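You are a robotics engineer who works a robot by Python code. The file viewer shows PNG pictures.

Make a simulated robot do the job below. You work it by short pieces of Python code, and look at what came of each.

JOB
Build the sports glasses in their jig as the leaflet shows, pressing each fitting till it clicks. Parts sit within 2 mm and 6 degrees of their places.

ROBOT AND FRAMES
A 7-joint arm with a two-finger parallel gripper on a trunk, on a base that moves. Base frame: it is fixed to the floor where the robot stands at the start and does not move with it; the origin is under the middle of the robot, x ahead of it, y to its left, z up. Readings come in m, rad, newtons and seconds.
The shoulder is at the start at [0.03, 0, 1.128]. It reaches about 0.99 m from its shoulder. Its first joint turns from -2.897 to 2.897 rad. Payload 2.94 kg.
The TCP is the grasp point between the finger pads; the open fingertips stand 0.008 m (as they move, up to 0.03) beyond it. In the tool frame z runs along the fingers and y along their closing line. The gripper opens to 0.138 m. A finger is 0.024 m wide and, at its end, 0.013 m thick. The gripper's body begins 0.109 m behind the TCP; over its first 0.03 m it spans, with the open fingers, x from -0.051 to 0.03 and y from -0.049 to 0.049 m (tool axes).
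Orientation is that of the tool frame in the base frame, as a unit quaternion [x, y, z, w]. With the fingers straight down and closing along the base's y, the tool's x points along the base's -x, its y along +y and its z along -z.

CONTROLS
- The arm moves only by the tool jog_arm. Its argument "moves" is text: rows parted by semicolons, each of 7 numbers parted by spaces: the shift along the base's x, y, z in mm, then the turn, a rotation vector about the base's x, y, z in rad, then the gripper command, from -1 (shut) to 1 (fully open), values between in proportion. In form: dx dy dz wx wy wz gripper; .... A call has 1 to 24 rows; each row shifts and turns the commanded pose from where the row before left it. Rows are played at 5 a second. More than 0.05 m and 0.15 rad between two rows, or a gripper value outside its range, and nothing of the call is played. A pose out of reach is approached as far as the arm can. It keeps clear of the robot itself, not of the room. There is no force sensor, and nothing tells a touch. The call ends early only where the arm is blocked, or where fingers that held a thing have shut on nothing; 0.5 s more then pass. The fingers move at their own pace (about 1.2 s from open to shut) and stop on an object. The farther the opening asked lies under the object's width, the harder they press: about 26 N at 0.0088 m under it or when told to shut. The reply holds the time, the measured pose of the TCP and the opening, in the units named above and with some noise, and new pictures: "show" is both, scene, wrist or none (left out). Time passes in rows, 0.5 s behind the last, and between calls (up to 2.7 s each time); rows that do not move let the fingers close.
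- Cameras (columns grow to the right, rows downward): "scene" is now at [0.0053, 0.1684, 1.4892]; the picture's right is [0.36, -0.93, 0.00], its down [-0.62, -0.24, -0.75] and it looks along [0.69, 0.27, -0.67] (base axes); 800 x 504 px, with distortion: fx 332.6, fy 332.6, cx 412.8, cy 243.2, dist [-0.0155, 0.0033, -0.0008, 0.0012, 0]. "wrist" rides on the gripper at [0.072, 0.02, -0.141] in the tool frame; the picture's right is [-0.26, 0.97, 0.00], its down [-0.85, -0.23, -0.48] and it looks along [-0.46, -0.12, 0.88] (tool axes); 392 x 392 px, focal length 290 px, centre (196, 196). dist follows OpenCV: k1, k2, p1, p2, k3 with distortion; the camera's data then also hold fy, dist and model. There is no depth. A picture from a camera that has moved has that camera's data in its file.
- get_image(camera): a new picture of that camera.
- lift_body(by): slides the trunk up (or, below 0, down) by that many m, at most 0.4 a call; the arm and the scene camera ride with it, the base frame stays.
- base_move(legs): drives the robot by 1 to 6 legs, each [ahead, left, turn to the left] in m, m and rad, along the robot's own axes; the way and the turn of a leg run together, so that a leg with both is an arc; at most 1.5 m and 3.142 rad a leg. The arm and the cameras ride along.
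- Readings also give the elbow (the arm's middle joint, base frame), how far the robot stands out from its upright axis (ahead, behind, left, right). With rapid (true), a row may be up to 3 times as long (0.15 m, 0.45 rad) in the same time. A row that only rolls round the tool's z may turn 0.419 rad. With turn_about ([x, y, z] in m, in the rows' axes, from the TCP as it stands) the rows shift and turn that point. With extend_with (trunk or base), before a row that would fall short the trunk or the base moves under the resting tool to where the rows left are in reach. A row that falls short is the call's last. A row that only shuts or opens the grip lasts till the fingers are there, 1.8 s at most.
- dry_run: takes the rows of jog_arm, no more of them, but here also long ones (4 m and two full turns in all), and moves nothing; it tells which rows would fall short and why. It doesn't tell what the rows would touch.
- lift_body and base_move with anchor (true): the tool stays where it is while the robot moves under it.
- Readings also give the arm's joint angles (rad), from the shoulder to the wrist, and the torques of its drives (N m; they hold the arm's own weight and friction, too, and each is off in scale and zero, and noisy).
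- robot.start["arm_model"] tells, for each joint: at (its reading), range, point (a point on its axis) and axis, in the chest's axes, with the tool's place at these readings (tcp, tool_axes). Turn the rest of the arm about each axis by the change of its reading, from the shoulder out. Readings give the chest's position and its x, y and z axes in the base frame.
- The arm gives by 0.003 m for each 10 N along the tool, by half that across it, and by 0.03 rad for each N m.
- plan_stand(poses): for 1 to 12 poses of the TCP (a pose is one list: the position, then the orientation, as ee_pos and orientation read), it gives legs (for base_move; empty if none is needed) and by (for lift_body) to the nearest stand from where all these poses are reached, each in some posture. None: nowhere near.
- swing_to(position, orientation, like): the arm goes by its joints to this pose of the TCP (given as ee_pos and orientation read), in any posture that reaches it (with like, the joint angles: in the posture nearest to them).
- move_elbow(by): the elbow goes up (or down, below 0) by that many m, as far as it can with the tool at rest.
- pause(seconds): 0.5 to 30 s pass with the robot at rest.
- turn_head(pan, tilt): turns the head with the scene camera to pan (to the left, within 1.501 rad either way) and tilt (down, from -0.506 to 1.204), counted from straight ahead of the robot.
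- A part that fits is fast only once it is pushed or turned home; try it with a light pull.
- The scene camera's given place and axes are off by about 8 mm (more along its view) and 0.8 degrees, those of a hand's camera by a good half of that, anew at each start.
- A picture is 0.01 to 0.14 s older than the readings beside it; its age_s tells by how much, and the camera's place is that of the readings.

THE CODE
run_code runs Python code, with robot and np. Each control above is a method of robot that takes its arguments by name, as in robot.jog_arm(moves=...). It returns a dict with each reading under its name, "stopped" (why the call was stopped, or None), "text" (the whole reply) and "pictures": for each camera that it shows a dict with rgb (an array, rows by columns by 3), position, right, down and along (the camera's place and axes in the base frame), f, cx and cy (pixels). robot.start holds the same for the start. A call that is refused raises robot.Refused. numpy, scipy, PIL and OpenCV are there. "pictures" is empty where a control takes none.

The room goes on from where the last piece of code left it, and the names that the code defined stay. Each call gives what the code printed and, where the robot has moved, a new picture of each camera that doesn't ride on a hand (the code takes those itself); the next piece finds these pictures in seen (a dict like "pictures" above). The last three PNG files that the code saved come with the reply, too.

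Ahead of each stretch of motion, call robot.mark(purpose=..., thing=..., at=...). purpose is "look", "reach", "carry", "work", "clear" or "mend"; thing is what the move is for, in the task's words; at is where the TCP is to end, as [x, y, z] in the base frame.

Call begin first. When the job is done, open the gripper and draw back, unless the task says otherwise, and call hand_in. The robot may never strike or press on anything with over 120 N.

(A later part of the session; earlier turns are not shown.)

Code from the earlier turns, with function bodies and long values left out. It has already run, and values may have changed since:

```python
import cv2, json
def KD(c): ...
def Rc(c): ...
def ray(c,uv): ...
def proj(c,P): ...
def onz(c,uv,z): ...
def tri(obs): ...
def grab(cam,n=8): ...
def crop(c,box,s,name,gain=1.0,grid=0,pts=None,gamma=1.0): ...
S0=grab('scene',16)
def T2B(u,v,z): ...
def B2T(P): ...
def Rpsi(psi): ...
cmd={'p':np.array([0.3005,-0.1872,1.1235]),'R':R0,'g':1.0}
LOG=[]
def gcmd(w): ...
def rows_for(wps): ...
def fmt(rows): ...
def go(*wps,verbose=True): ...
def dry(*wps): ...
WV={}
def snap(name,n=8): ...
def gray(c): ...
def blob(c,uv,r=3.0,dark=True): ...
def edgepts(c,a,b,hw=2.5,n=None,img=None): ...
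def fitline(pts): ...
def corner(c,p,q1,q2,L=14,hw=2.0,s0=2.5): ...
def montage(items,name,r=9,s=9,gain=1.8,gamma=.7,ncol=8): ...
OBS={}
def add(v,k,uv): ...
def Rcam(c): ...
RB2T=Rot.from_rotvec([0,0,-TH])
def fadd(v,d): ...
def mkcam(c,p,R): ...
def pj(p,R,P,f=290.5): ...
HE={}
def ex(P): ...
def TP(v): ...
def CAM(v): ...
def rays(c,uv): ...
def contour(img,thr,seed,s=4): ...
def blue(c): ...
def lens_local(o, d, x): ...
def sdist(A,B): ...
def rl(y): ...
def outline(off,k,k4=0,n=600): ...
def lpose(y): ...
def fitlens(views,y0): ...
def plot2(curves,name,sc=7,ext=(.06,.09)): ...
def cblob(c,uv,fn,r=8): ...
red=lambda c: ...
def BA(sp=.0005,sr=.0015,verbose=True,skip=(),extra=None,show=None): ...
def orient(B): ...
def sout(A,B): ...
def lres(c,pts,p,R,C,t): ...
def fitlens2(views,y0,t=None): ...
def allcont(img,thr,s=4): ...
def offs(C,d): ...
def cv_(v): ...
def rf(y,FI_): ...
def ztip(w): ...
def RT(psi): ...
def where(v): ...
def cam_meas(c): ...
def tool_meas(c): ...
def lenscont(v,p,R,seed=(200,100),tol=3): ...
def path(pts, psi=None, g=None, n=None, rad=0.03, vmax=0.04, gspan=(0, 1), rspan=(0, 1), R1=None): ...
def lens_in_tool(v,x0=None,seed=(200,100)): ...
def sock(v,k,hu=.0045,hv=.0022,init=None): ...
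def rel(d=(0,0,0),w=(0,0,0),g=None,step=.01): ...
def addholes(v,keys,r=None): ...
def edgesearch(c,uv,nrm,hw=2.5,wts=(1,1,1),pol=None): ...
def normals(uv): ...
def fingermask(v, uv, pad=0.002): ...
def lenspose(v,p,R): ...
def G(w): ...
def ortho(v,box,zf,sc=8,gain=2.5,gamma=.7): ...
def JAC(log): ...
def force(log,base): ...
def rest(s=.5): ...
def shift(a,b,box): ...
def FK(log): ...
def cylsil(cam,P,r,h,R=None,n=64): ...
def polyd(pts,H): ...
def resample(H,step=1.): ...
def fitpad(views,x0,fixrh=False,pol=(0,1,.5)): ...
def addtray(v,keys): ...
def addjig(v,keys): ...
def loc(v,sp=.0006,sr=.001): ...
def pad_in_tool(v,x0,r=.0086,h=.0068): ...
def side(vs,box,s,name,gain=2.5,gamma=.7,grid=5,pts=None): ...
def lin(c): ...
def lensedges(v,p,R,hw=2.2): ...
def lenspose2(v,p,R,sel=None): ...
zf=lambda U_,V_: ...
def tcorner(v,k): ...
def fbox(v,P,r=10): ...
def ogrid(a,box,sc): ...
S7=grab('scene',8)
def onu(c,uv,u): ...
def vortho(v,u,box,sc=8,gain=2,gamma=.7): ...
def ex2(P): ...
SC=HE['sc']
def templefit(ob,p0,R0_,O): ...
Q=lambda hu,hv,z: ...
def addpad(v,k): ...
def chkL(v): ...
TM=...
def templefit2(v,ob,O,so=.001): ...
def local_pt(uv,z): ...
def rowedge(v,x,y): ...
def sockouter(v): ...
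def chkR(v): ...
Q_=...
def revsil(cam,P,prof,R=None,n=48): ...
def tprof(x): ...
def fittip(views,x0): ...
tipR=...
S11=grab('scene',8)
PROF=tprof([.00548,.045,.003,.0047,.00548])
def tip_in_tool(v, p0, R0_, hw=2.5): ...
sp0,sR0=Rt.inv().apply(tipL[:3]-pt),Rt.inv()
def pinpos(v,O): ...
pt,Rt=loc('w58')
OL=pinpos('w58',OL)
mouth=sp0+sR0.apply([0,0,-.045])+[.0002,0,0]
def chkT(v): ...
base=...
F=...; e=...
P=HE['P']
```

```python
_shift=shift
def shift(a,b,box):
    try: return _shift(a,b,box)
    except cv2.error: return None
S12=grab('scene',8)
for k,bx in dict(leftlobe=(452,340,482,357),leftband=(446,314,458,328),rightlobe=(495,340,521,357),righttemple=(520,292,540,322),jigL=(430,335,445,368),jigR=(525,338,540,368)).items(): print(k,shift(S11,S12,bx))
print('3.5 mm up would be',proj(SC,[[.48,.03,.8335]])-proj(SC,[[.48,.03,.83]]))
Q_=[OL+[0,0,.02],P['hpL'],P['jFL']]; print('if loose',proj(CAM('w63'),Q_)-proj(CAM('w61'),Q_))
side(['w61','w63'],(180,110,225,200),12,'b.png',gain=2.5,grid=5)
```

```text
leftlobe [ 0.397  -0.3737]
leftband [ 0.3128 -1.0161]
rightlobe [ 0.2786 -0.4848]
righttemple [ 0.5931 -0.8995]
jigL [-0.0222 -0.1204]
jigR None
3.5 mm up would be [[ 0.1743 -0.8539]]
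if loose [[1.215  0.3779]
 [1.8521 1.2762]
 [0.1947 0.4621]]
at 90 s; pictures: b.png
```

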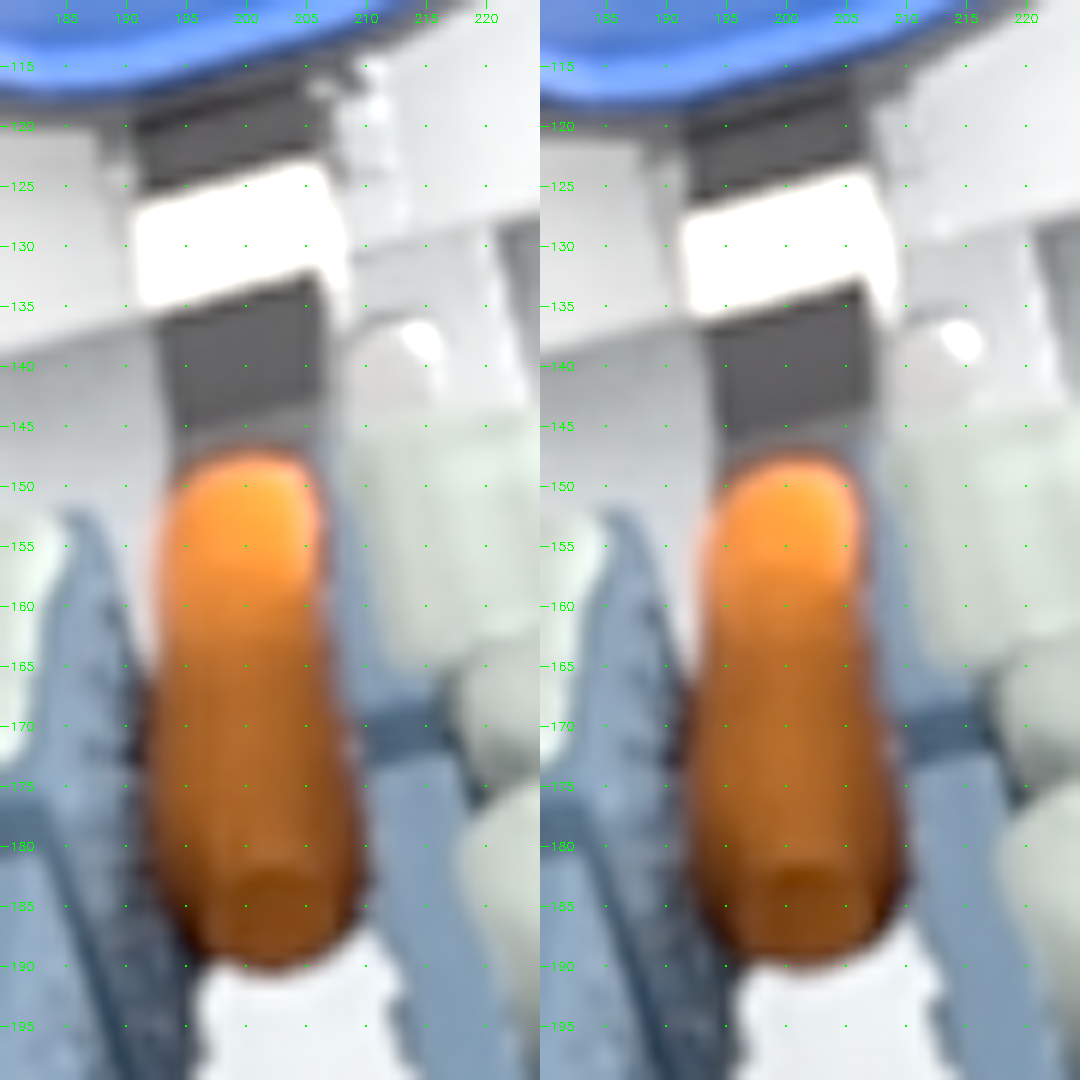

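```python
robot.mark(purpose='clear',thing='first orange tip',at=list(T2B(.525,.067,.987)))
r=go(rel((0,.5,-4.3),step=.0045),G(.030))
c=snap('w64',8)
robot.mark(purpose='reach',thing='second orange tip',at=list(T2B(.5719,-.2684,.850)))
p0=B2T(cmd['p'])
r=go(*path([(p0[0],p0[1]-.05,1.022),(.5728,-.2683,1.022),(.5728,-.2683,.872)],rad=[.025,.10],vmax=.044))
c=snap('w65',16); addholes('w65',['hoR','hoN'],r=4.8); tcorner('w65','tBR'); pt,Rt=loc('w65')
tipR=fittip(['w1','w15','w16','w29','w31','w39','w40','w48','w56','w57','w65'],tipR)
crop(c,(0,0,392,392),3,'a.png',1.6,20,gamma=.8,pts=np.r_[proj(CAM('w65'),[HE['P'][k] for k in ('hoN','hoL','hoR','tBR')]),resample(revsil(CAM('w65'),tipR[:3],tprof(tipR[3:8])),5)])
S13=grab('scene',8); crop(S13,(425,270,555,370),10,'b.png',1.6,pts=proj(SC,[[u,v,z] for z in (.8554,.9397,.9847) for u,v in ((.5245,.0666),(.5238,-.0968))]))
```

```text
t 91.1 stopped None ee(T) [0.525  0.0674 0.9859] err mm [-0.85  0.19  0.72] rot err [ 0.0011 -0.0017 -0.0037] open 0.03
  q [-0.283, 0.499, 0.319, 1.7, -0.183, 0.972, -1.26] tau [0.11, -16.22, 1.19, -7.17, -0.02, 0.06, 0.01] chest [0.0003, 0.0005, 1.1271]
t 94.6 stopped None ee(T) [ 0.5724 -0.2678  0.8727] err mm [-0.38  0.5   0.7 ] rot err [ 0.0011 -0.0017 -0.0037] open 0.03
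  q [0.201, 0.901, 0.213, 1.326, -0.206, 0.937, -1.874] tau [0.03, -21.48, 1.58, -7.2, -0.09, 0.1, 0.03] chest [0.0003, 0.0005, 1.1271]
hoR [-0.29  0.14]
hoN [-0.23 -0.22]
tBR [-0.06 -0.3 ]
loc [-0.13  0.02  0.16  0.04  0.02 -0.08] res {'hoR': [0.1, -0.2], 'hoN': [-0.0, 0.2], 'tBR': [-0.0, 0.3]}
w65 tool [ 571.55 -268.06  872.77] tool-cmd [-1.25  0.24  0.77] rot-cmd mrad [ 0.8 -0.1 -4.1]
tip top [ 571.88 -268.39  848.34    5.49   44.07    3.25    4.77    5.61    2.28   -0.87] 0.13
at 95 s; pictures: scene, a.png, b.png
```

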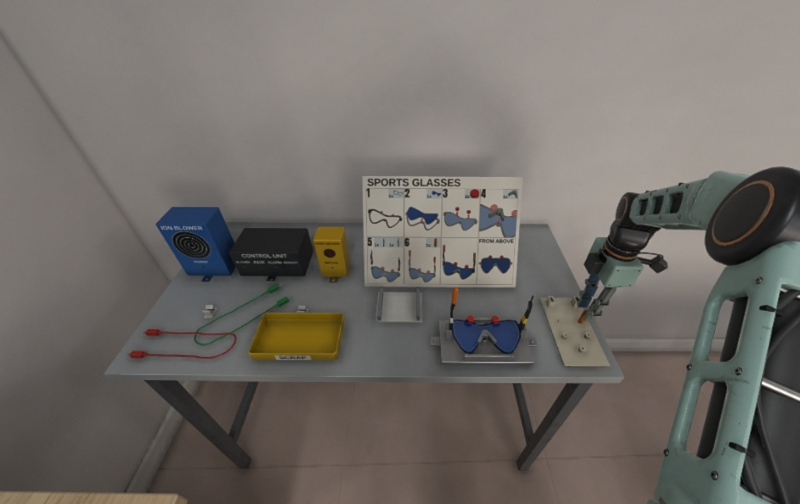

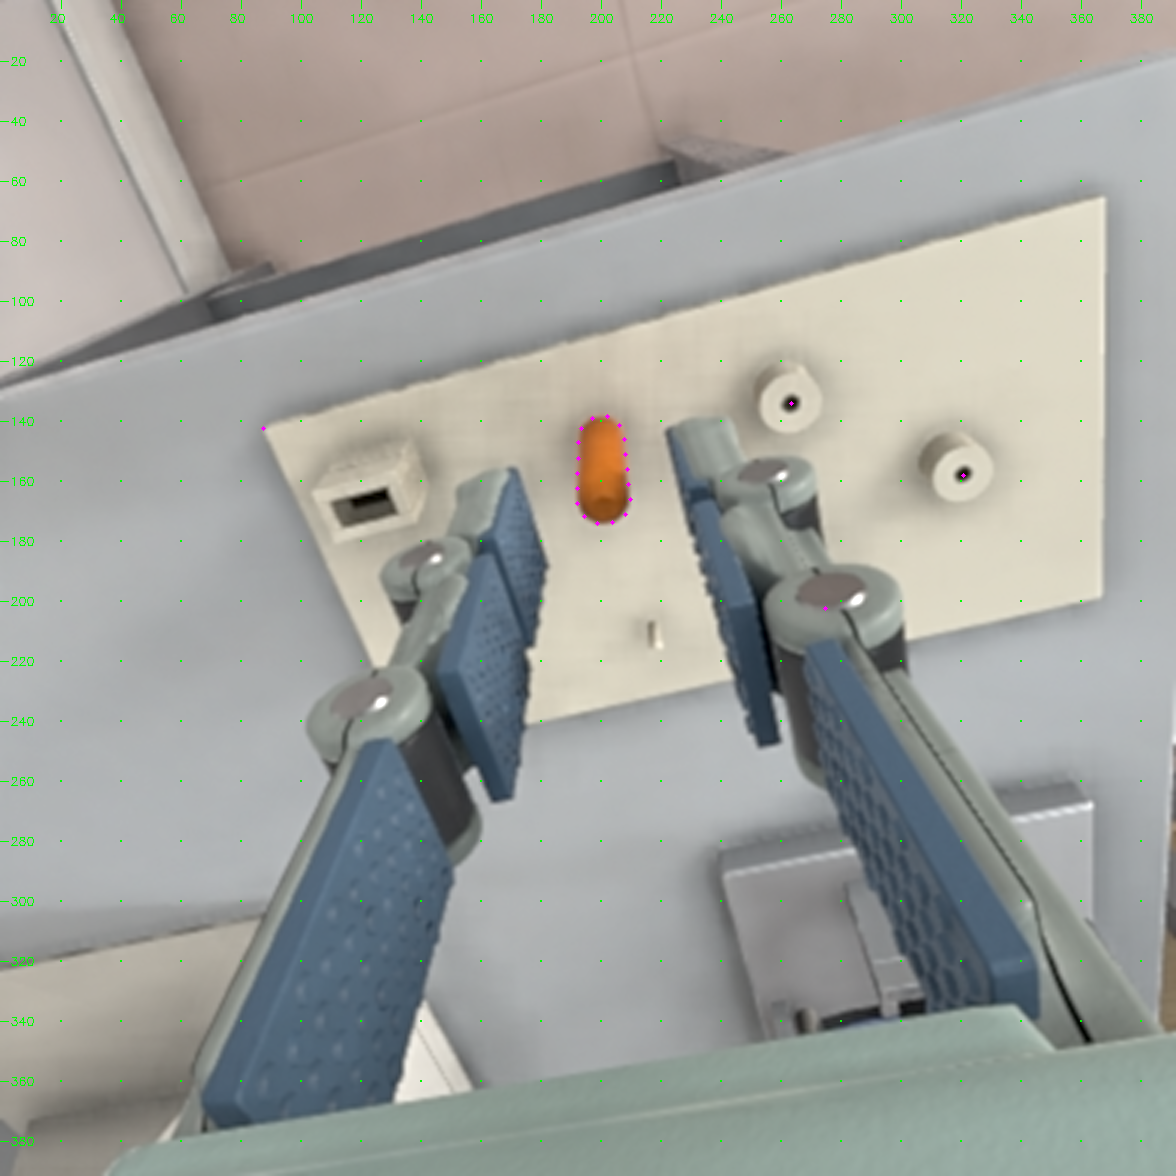

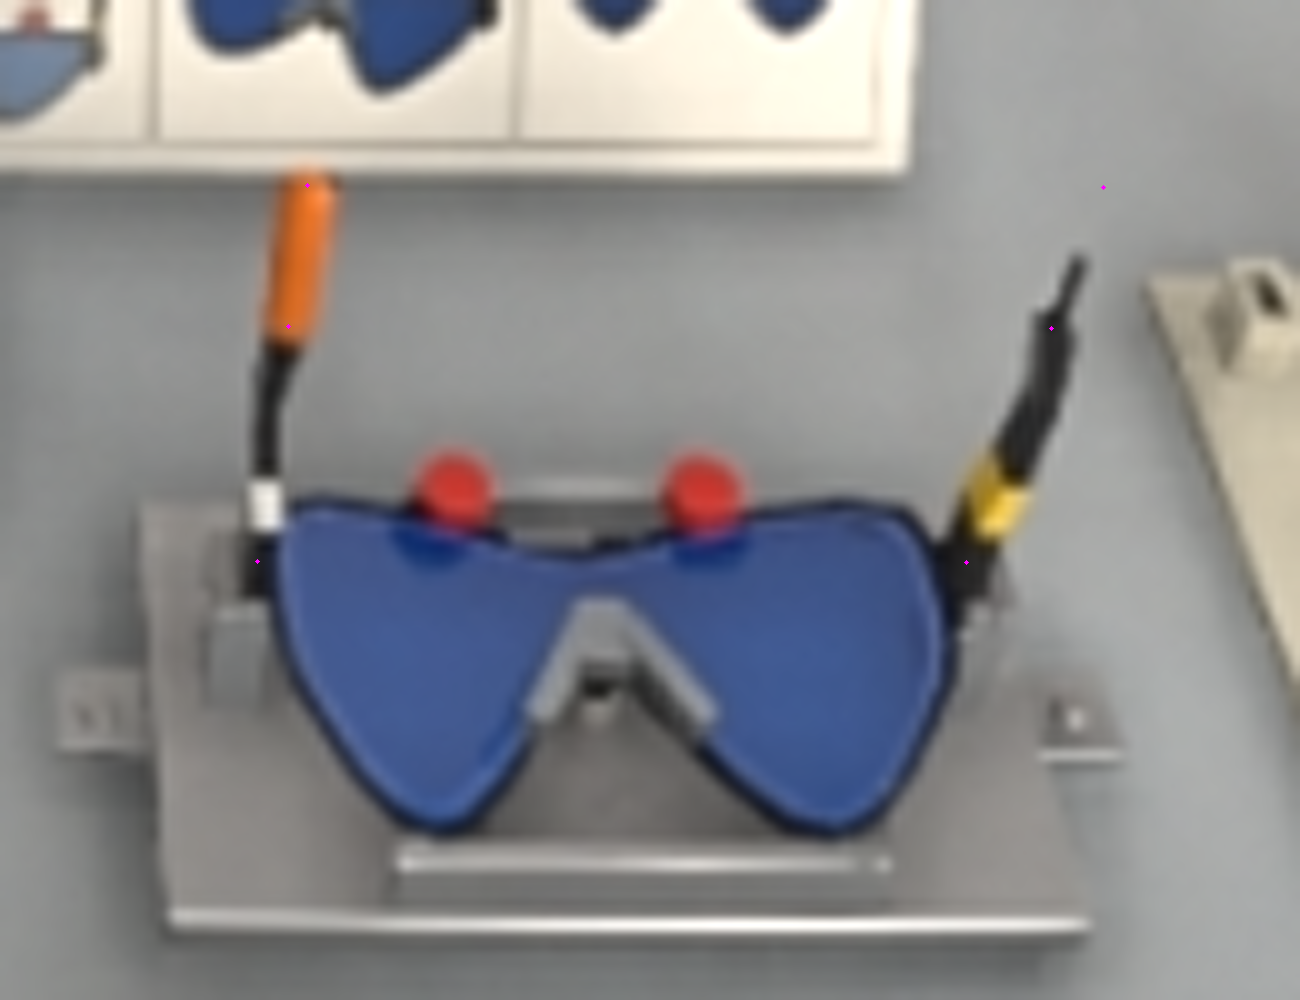

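```python
r=go(*path([(.5728,-.2687,.860),(.5728,-.2687,.8497)],n=4,g=.02,rad=.005),G(0))
c=snap('w66',16); addholes('w66',['hoR','hoN'],r=5.3); tcorner('w66','tBR'); pt,Rt=loc('w66')
assert .009<r['opening']<.013
sp0,sR0=Rt.inv().apply(np.r_[tipR[:2],.8486]-pt),Rt.inv(); mouth=sp0+sR0.apply([0,0,-.045]); print('mouth',mouth*1000)
robot.mark(purpose='carry',thing='second orange tip',at=list(T2B(.5238,-.0968,.987)))
OR_=np.array([.5238,-.0968,.8658]); tgt=OR_+[0,0,.0975]-(RB2T*cmd['R']).apply(mouth)+[.0006,0,.0135]; print(tgt)
p0=B2T(cmd['p'])
r=go(rel((0,0,8)),rel((0,0,22),step=.02),*[w for w in path([(p0[0],p0[1],1.045),(tgt[0],tgt[1],1.045),tgt],rad=[.085,.018],n=12) if w[0][2]>p0[2]+.03])
c=snap('w67',32); pt,Rt=where('w67')
crop(c,(0,0,392,392),3,'a.png',1.6,20,gamma=.8,pts=proj(CAM('w67'),[HE['P'][k] for k in ('hpL','rpR','jFR','jFL','l6R','l6L','l7R','hoL')]))
ct=mkcam(c,HE['pc'],HE['Rc']); sil=resample(revsil(ct,sp0,PROF,sR0),3)
side(['w66','w67'],(180,120,225,200),14,'b.png',gain=[2.5,2.5],grid=5,pts=[sil,np.r_[sil,proj(CAM('w67'),OR_+np.array([TM[k] for k in ('s--','s+-','s-+','s++','pin')]))]])
```

```text
t 96.2 stopped None ee(T) [ 0.5726 -0.2694  0.85  ] err mm [-0.24 -0.66  0.3 ] rot err [-0.      0.     -0.0037] open 0.0112
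  q [0.199, 0.939, 0.208, 1.321, -0.215, 0.906, -1.873] tau [0.27, -21.71, 1.2, -6.94, 0.0, 0.01, 0.03] chest [0.0003, 0.0005, 1.1271]
hoR [-0.79  0.26]
hoN [-0.74 -0.26]
tBR [0.09 0.28]
loc [-0.34 -0.14  0.44  0.03  0.13 -0.5 ] res {'hoR': [0.1, -0.2], 'hoN': [-0.1, 0.2], 'tBR': [-0.2, -0.1]}
w66 tool [ 571.53 -269.61  850.98] tool-cmd [-1.27 -0.91  1.28] rot-cmd mrad [ 0.2  1.5 -3.3]
mouth [-1.2172 -0.4081 47.3814]
[ 0.524  -0.098   1.0242]
t 99.3 stopped None ee(T) [ 0.5241 -0.099   1.0253] err mm [ 0.15 -0.95  1.12] rot err [-0.      0.     -0.0037] open 0.0112
  q [0.017, 0.449, 0.279, 1.649, -0.136, 1.065, -1.628] tau [0.36, -16.16, 1.25, -8.06, -0.01, 0.05, -0.03] chest [0.0003, 0.0005, 1.127]
w67 tool [ 524.12  -98.61 1024.98] tool-cmd [ 0.14 -0.59  0.8 ] rot-cmd mrad [ 0.9  1.6 -4.1]
at 99 s; pictures: scene, a.png, b.png
```

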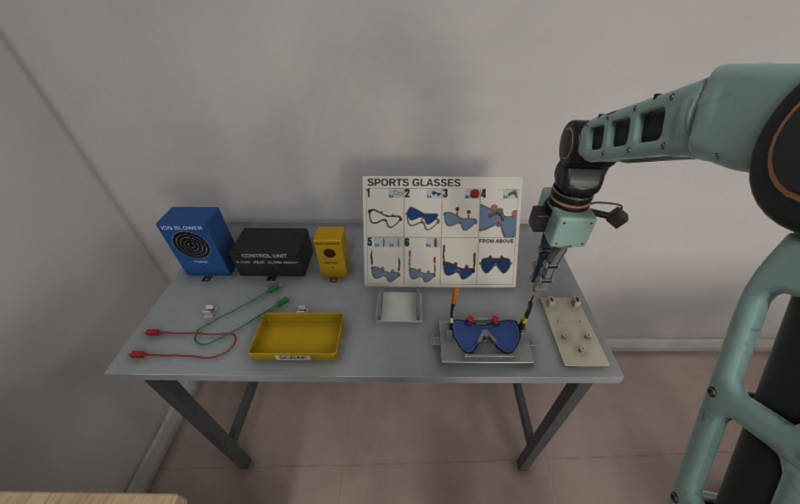

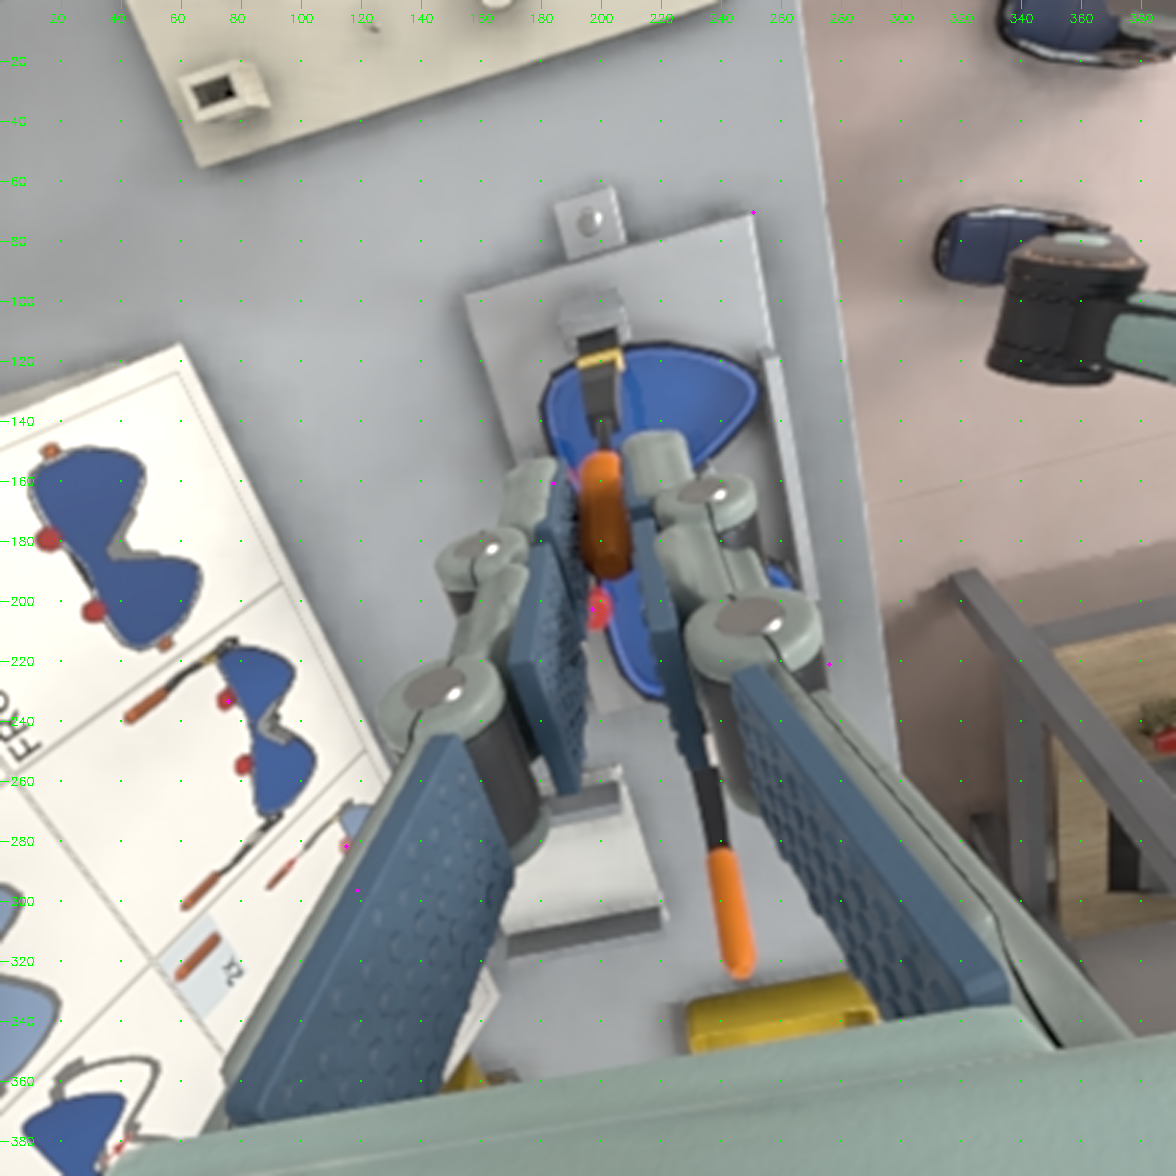

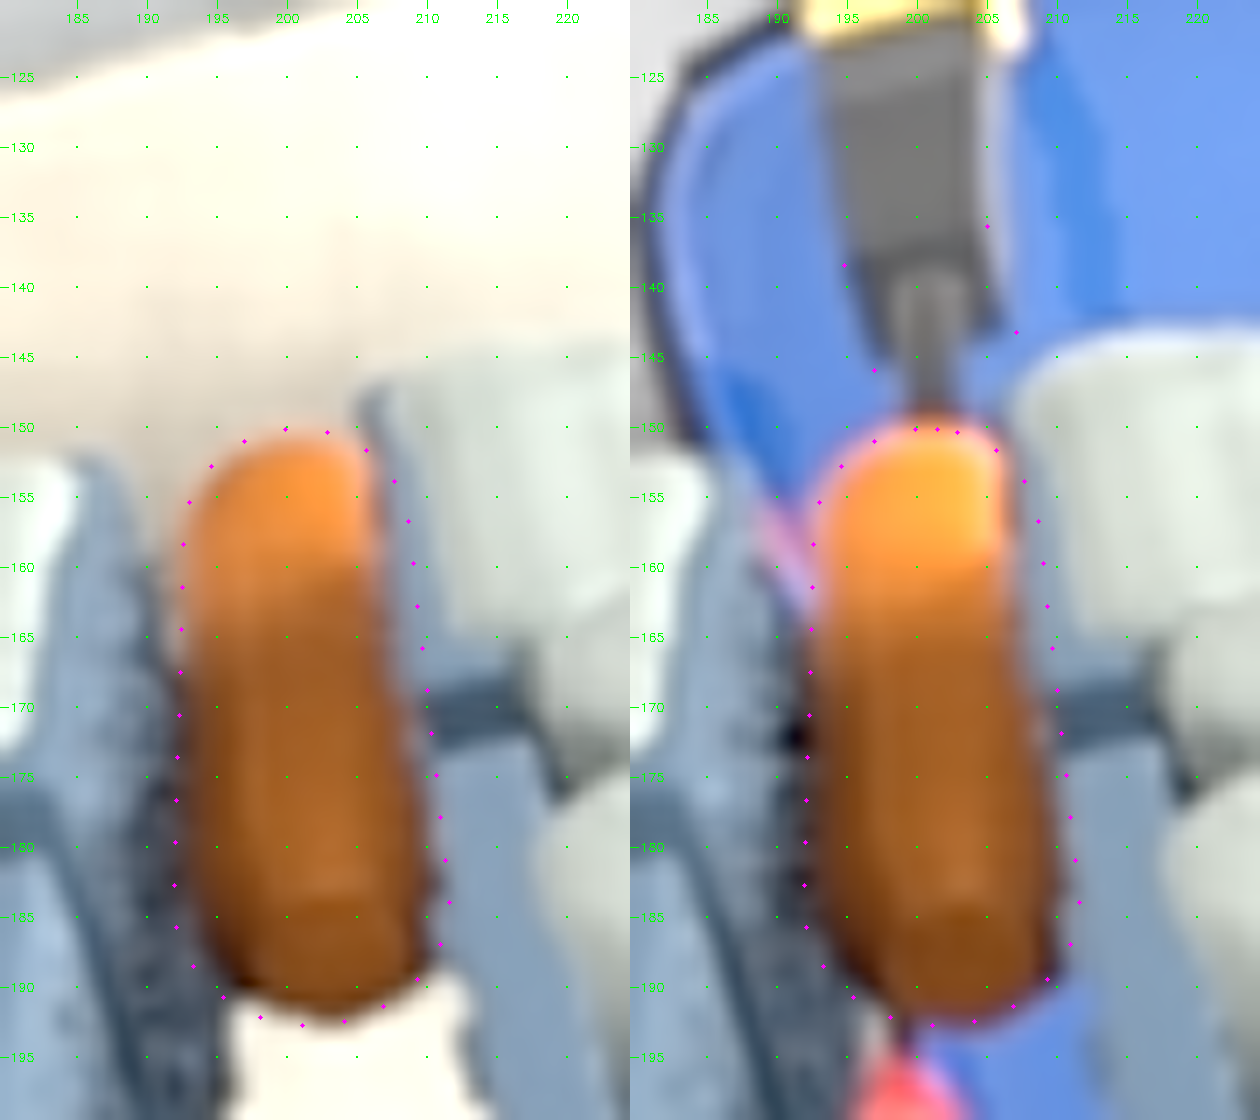

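```python
mouth=mouth+[.00017,-.0001,0]
addjig('w67',['l7R','jFR']); pt,Rt=loc('w67')
# pin the features to this view so that later steps are measured against it
for k in ('l7R','jFR'): HE['P'][k]=onz(CAM('w67'),OBS[('w67',k)],HE['P'][k][2])
HE['P']['jBR']=onz(CAM('w67'),corner(c,(154,98),(175,92),(161,120),20),.8095)
OR_=pinpos('w67',OR_)
e=(pt+Rt.apply(mouth)-OR_-[0,0,.0975])*1000; print('mouth - pin top',e); assert np.abs(e[:2]).max()<2.5
def chkU(v):
    c=snap(v,8); addjig(v,['l7R','jFR','jBR']); pt,Rt=loc(v,sp=.001)
    e=(pt+Rt.apply(mouth)-OR_-[0,0,.0975])*1000; print('mouth - pin top',e); return e
r=go(rel((-e[0]+.57+.5,-e[1]*.8,-e[2]+3),(0,.012,0),step=.004))
e=chkU('w68')
if np.abs(e[:2]).max()<.8:
    base=LOG[-1]
    r=go(rel((-e[0]+.2,-e[1],-1.5),step=.005),rel((-e[0]+.2,-e[1],-e[2]-6),step=.003)); force(LOG[-1],base)
    e=chkU('w69')
    side(['w68','w69'],(180,110,225,200),12,'b.png',gain=2.5,grid=5)
else: side(['w67','w68'],(180,110,225,200),12,'b.png',gain=2.5,grid=5)
```

```text
l7R [-0.82 -0.24]
jFR [-0.38  0.6 ]
loc [-0.45 -0.04 -0.01 -0.07  0.18  0.44] res {'l7R': [0.4, 0.3], 'jFR': [-0.0, -0.4]}
w67 tool [ 523.67  -98.65 1024.97] tool-cmd [-0.31 -0.63  0.79] rot-cmd mrad [ 0.8  1.7 -3.7]
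w67 pin at [523.68 -96.24 865.8 ] pin width px 4.61 3.9279158474507483 0.43 -0.42
mouth - pin top [ 0.4272 -1.324  14.2916]
t 100.2 stopped None ee(T) [ 0.5246 -0.0968  1.014 ] err mm [0.02 0.15 1.11] rot err [ 0.001   0.0008 -0.0037] open 0.0112
  q [0.012, 0.468, 0.278, 1.655, -0.143, 1.052, -1.621] tau [-0.21, -16.82, 1.04, -7.18, -0.09, -0.09, 0.05] chest [0.0003, 0.0005, 1.127]
l7R [0.11 0.43]
jFR [-0.15  0.4 ]
jBR [-0.8   0.83]
loc [-0.43 -0.43 -0.13 -0.02  0.07 -0.23] res {'l7R': [-0.3, 0.0], 'jFR': [-0.2, 0.1], 'jBR': [0.6, -0.3]}
w68 tool [ 523.55  -97.41 1013.73] tool-cmd [-1.08 -0.45  0.84] rot-cmd mrad [ 0.7  0.7 -3.5]
mouth - pin top [-0.2199 -0.0897  3.0467]
t 101.3 stopped None ee(T) [ 0.5231 -0.0957  1.0052] err mm [-1.99  1.21  1.36] rot err [-0.0007 -0.0004 -0.0037] open 0.0112
  q [0.009, 0.476, 0.276, 1.665, -0.148, 1.031, -1.616] tau [-0.43, -15.72, 1.33, -6.8, 0.15, -0.07, -0.01] chest [0.0004, 0.0004, 1.127]
force on tool ~ [-0.4 -0.6  2.1]
l7R [0.22 0.54]
jFR [0.21 0.51]
jBR [0.06 0.87]
loc [-0.01 -0.6  -0.22 -0.1   0.01 -0.11] res {'l7R': [-0.1, -0.0], 'jFR': [-0.1, 0.1], 'jBR': [0.1, -0.3]}
w69 tool [ 523.98  -97.17 1005.62] tool-cmd [-1.06 -0.31  1.77] rot-cmd mrad [-0.4 -1.  -3.7]
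mouth - pin top [ 0.2997  0.0921 -5.0677]
at 101 s; pictures: scene, b.png
```

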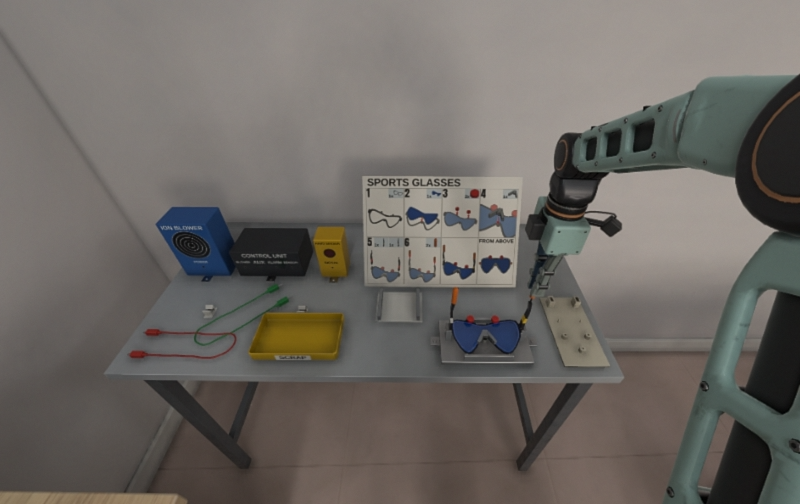

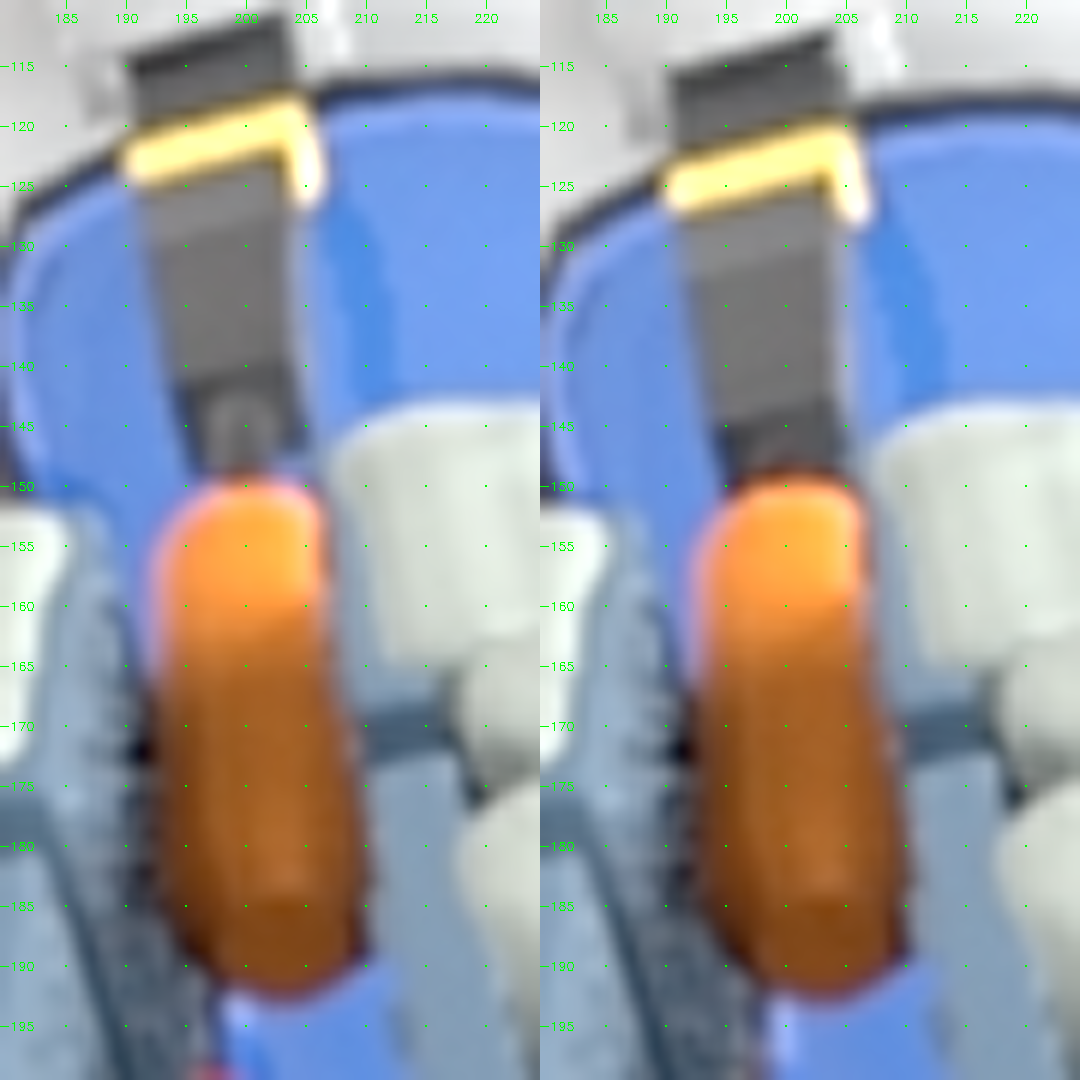

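```python
robot.mark(purpose='work',thing='second orange tip',at=list(T2B(.524,-.097,.987)))
S14=grab('scene',8)
r=go(rel((0,0,-20),step=.004)); F=force(LOG[-1],base); e=chkU('w70')
print('slip',shift(WV['w67'],WV['w70'],(195,178,209,189)))
if e[2]<-21.5 and np.abs(e[:2]).max()<1.5:
    r=go(rel((0,0,-min(8,(20-F[2])/2.2)),step=.004)); F=force(LOG[-1],base); e=chkU('w71'); pt,Rt=TP('w71')
    print('slip',shift(WV['w67'],WV['w71'],(195,178,209,189)))
    if e[2]<-22.8:
        r=go(rel((0,0,(pt[2]-cmd['p'][2])*1000+2.3),step=.005)); force(LOG[-1],base); e=chkU('w72')
        S15=grab('scene',8)
        for k,bx in dict(leftlobe=(452,340,482,357),leftband=(446,314,458,328),lefttip=(449,289,461,309),rightlobe=(495,340,521,357),padR=(488,313,502,326),rightband=(518,314,529,330),jigL=(430,335,445,368)).items(): print(k,shift(S14,S15,bx))
        side(['w70','w71','w72'],(180,110,225,200),10,'b.png',gain=2.5,grid=5)
```

```text
t 102.8 stopped None ee(T) [ 0.5245 -0.0964  0.9878] err mm [-0.57  0.44  3.96] rot err [-0.0007 -0.0004 -0.0037] open 0.0112
  q [0.005, 0.504, 0.271, 1.682, -0.159, 0.988, -1.607] tau [-0.72, -14.56, 1.59, -5.5, 0.34, -0.2, 0.05] chest [-0.0, 0.0003, 1.1271]
force on tool ~ [ 0.1 -1.4  4.5]
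l7R [-0.67  0.34]
jFR [-0.87  0.01]
jBR [-0.94  0.75]
loc [-0.84 -0.06 -0.19 -0.    0.16 -0.17] res {'l7R': [-0.0, -0.0], 'jFR': [0.1, 0.3], 'jBR': [0.2, -0.4]}
w70 tool [524.09 -97.22 987.08] tool-cmd [-0.96 -0.35  3.23] rot-cmd mrad [-1.  -0.8 -4.7]
mouth - pin top [  0.3945   0.0193 -23.6084]
slip [-0.296   0.2007]
t 103.6 stopped None ee(T) [ 0.5248 -0.0968  0.9874] err mm [-0.27  0.11 10.61] rot err [-0.0023 -0.0087 -0.0037] open 0.0112
  q [0.005, 0.504, 0.271, 1.686, -0.161, 0.979, -1.606] tau [-0.61, -6.79, 1.04, -2.15, 0.41, -0.3, -0.01] chest [-0.0012, -0.0004, 1.1277]
force on tool ~ [-2.  -1.1 20.3]
l7R [-0.21  0.36]
jFR [-0.41  0.13]
jBR [-1.07  0.65]
loc [-0.59 -0.15 -0.2   0.03  0.1  -0.25] res {'l7R': [-0.2, -0.0], 'jFR': [-0.1, 0.2], 'jBR': [0.5, -0.3]}
w71 tool [524.29 -97.42 986.52] tool-cmd [-0.75 -0.56  9.73] rot-cmd mrad [-2.7 -7.6 -4.5]
mouth - pin top [  0.9189  -0.2691 -24.1654]
slip [-0.7366  0.3295]
t 104.7 stopped None ee(T) [ 0.5243 -0.0957  0.9891] err mm [-0.73  1.15  0.28] rot err [-0.0024 -0.0015 -0.0053] open 0.0112
  q [0.005, 0.497, 0.272, 1.684, -0.159, 0.991, -1.607] tau [0.59, -16.7, 1.62, -7.44, 0.22, 0.3, 0.04] chest [0.0011, 0.0002, 1.1277]
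force on tool ~ [ 0.3  0.  -0.3]
l7R [-0.52  0.35]
jFR [-0.44 -0.13]
jBR [-0.77  0.43]
loc [-0.53  0.06 -0.35  0.01  0.13 -0.16] res {'l7R': [-0.0, -0.1], 'jFR': [-0.1, 0.3], 'jBR': [0.2, -0.3]}
w72 tool [523.84 -96.62 989.23] tool-cmd [-1.21  0.24  0.41] rot-cmd mrad [-2.9 -2.5 -4.1]
mouth - pin top [  0.223    0.5274 -21.461 ]
leftlobe [0.2046 0.035 ]
leftband [-0.1318  0.018 ]
lefttip [-0.4583 -0.0526]
rightlobe [ 0.2181 -0.1948]
padR [ 0.3276 -0.1416]
rightband [ 0.1525 -0.4614]
jigL [ 0.0129 -0.0328]
at 105 s; pictures: scene, b.png
```

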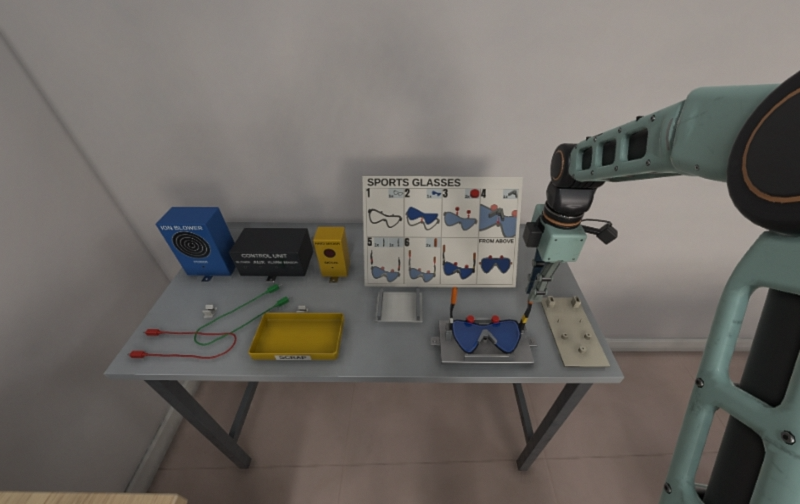

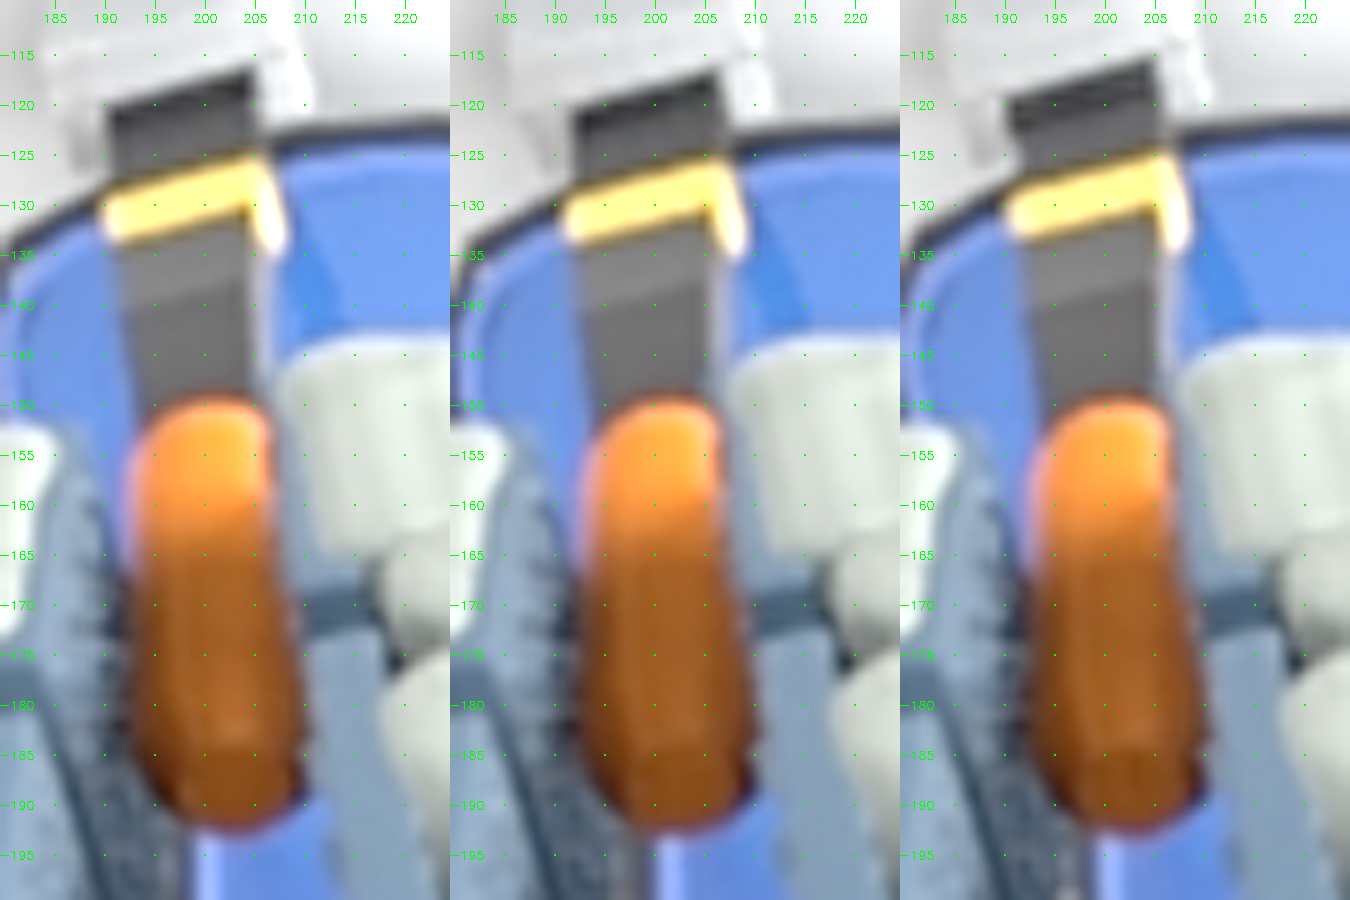

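```python
robot.mark(purpose='clear',thing='second orange tip',at=list(T2B(.50,-.19,1.08)))
r=go(rel((0,-.3,-3.3),step=.004),G(.032))
c=snap('w73',8)
p0=B2T(cmd['p'])
r=go(*path([(p0[0],p0[1]-.01,1.05),(.50,-.19,1.08)],rad=.03,g=.138,gspan=(.2,1),n=6))
c=snap('w74',32); where('w74')
S16=grab('scene',16)
crop(S16,(425,270,555,370),10,'b.png',1.6,pts=proj(SC,[[u,v,z] for z in (.8554,.9397,.9847) for u,v in ((.5245,.0666),(.5238,-.0968))]))
crop(c,(0,0,392,392),3,'a.png',1.6,20,gamma=.8)
for k,bx in dict(leftlobe=(452,340,482,357),rightlobe=(495,340,521,357),padL=(463,313,477,326),padR=(488,313,502,326),jigL=(430,335,445,368)).items(): print(k,shift(S7,S16,bx))
for k,bx in dict(blower=(155,200,240,280),scrap=(240,305,350,368),leaflet=(365,175,520,240),jig=(430,335,445,368),tray=(560,357,612,370),stand=(372,315,425,325),leads=(125,320,240,362)).items(): print(k,shift(S0,S16,bx))
```

```text
t 105.6 stopped None ee(T) [ 0.5235 -0.0961  0.9866] err mm [-1.5   1.11  1.08] rot err [-0.0001 -0.0048 -0.0053] open 0.0319
  q [0.007, 0.501, 0.272, 1.688, -0.159, 0.984, -1.607] tau [0.18, -16.17, 0.83, -7.44, -0.02, 0.02, 0.0] chest [0.001, 0.0001, 1.1278]
t 107.3 stopped None ee(T) [ 0.4999 -0.1901  1.081 ] err mm [-0.1  -0.07  1.  ] rot err [ 0.0016 -0.0037 -0.0025] open 0.1375
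  q [0.185, 0.4, 0.257, 1.55, -0.106, 1.213, -1.841] tau [-0.18, -15.27, 0.59, -8.02, -0.12, 0.02, 0.06] chest [0.001, 0.0001, 1.1278]
w74 tool [ 500.28 -189.99 1080.87] tool-cmd [0.28 0.01 0.87] rot-cmd mrad [ 1.6 -4.4 -2.9]
leftlobe [-0.0008 -0.0531]
rightlobe [0.1392 0.006 ]
padL [ 0.0445 -0.1384]
padR [-0.157  -0.1195]
jigL [-0.0391 -0.1414]
blower [0.0013 0.0108]
scrap [0.0527 0.0123]
leaflet [-0.0224  0.0004]
jig [0.0096 0.0222]
tray [-0.0635 -0.0355]
stand [0.051  0.0174]
leads [-0.0315 -0.0018]
at 107 s; pictures: scene, b.png, a.png
```

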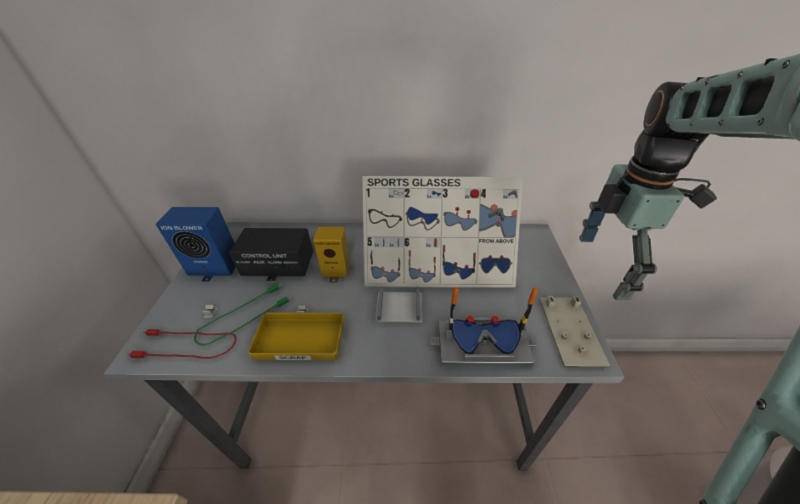

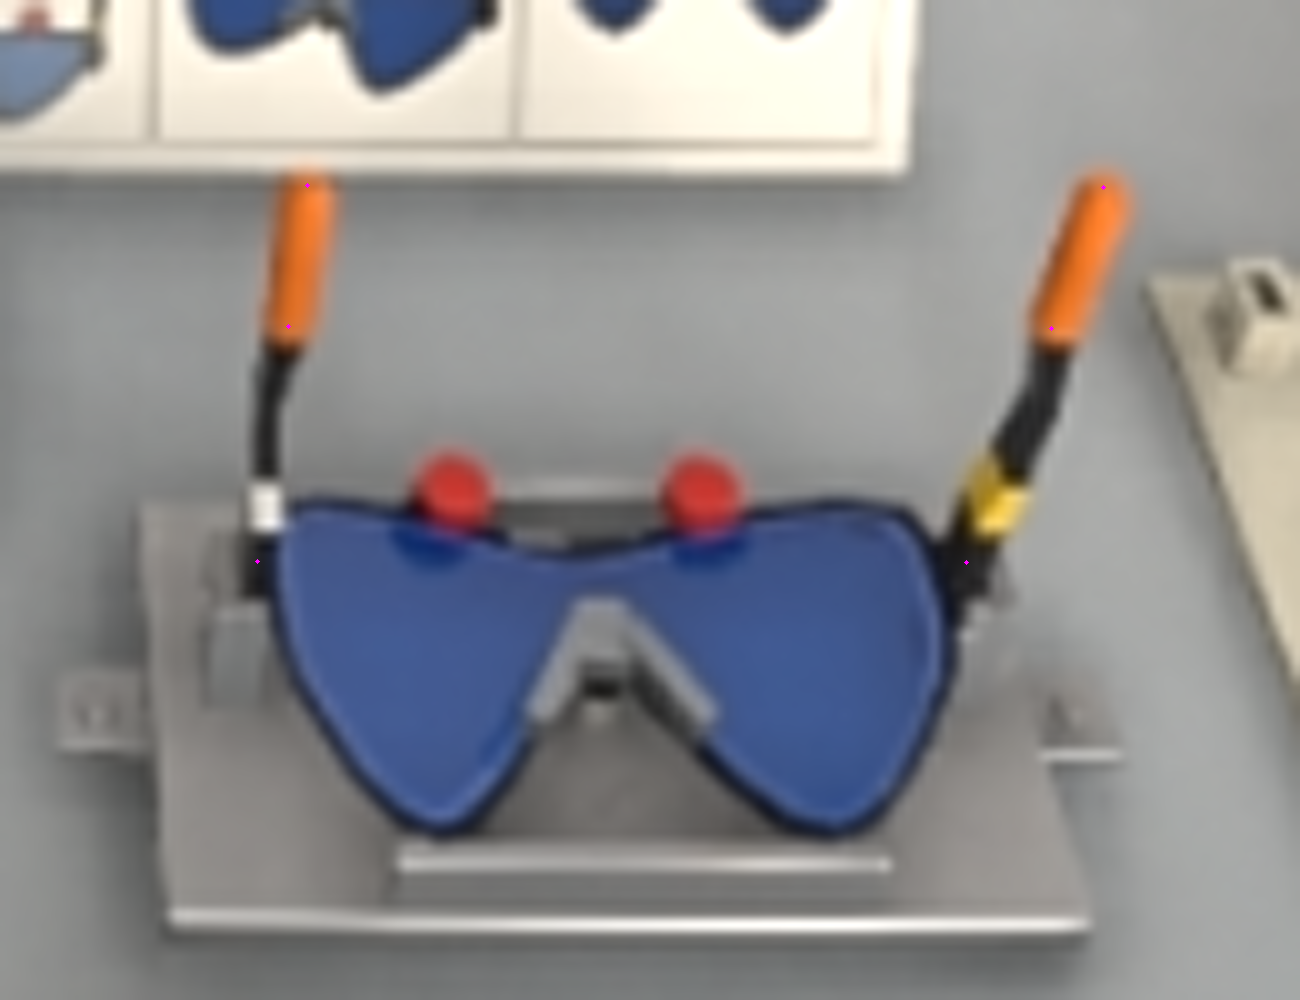

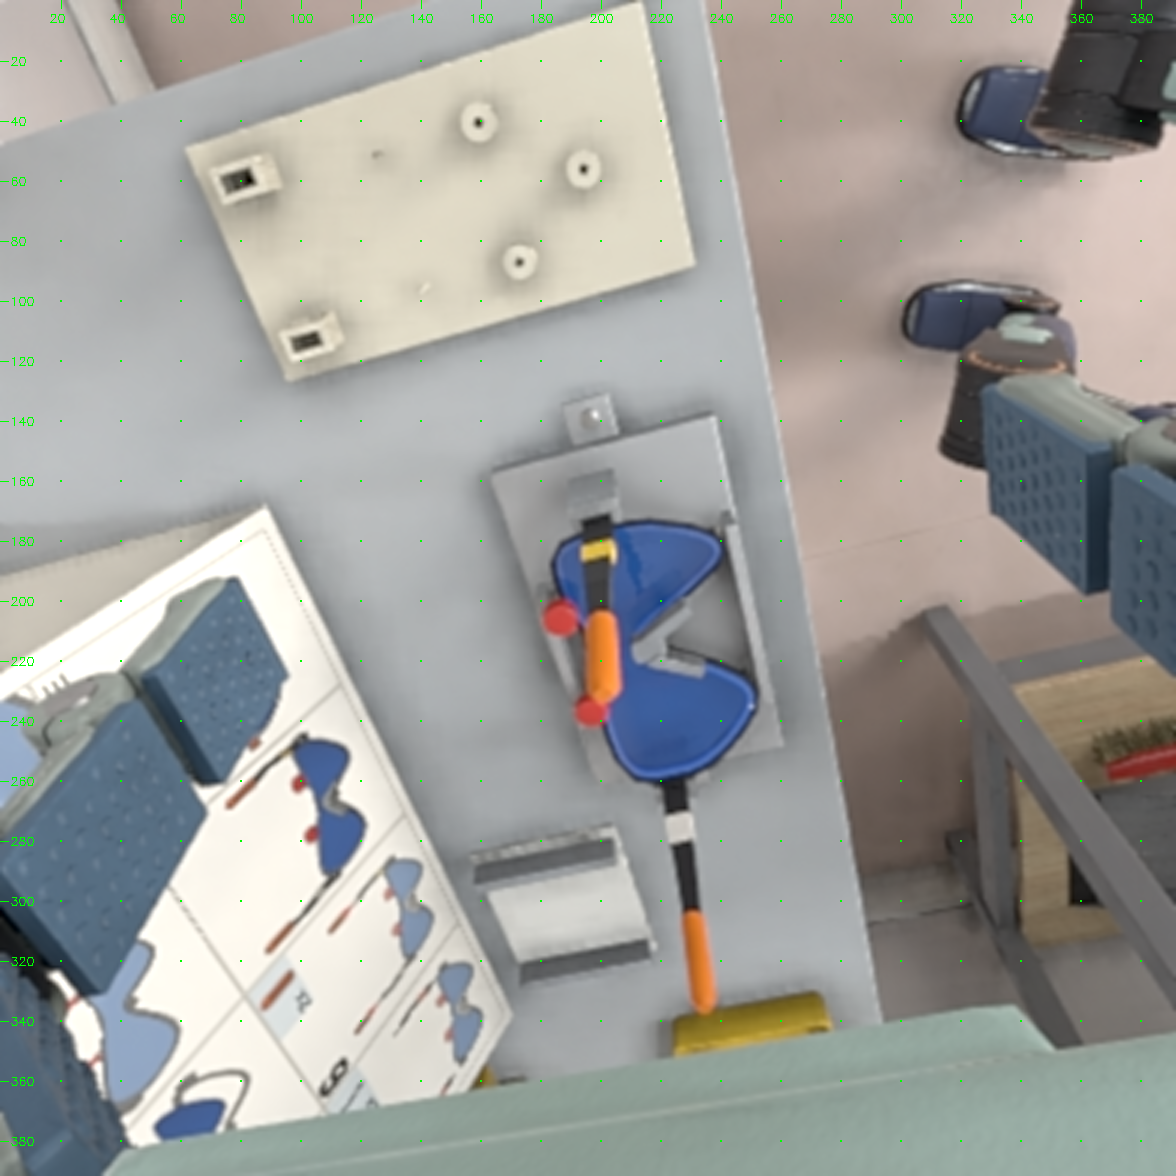

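Request:
hand_in()

```text
Handed in.
```

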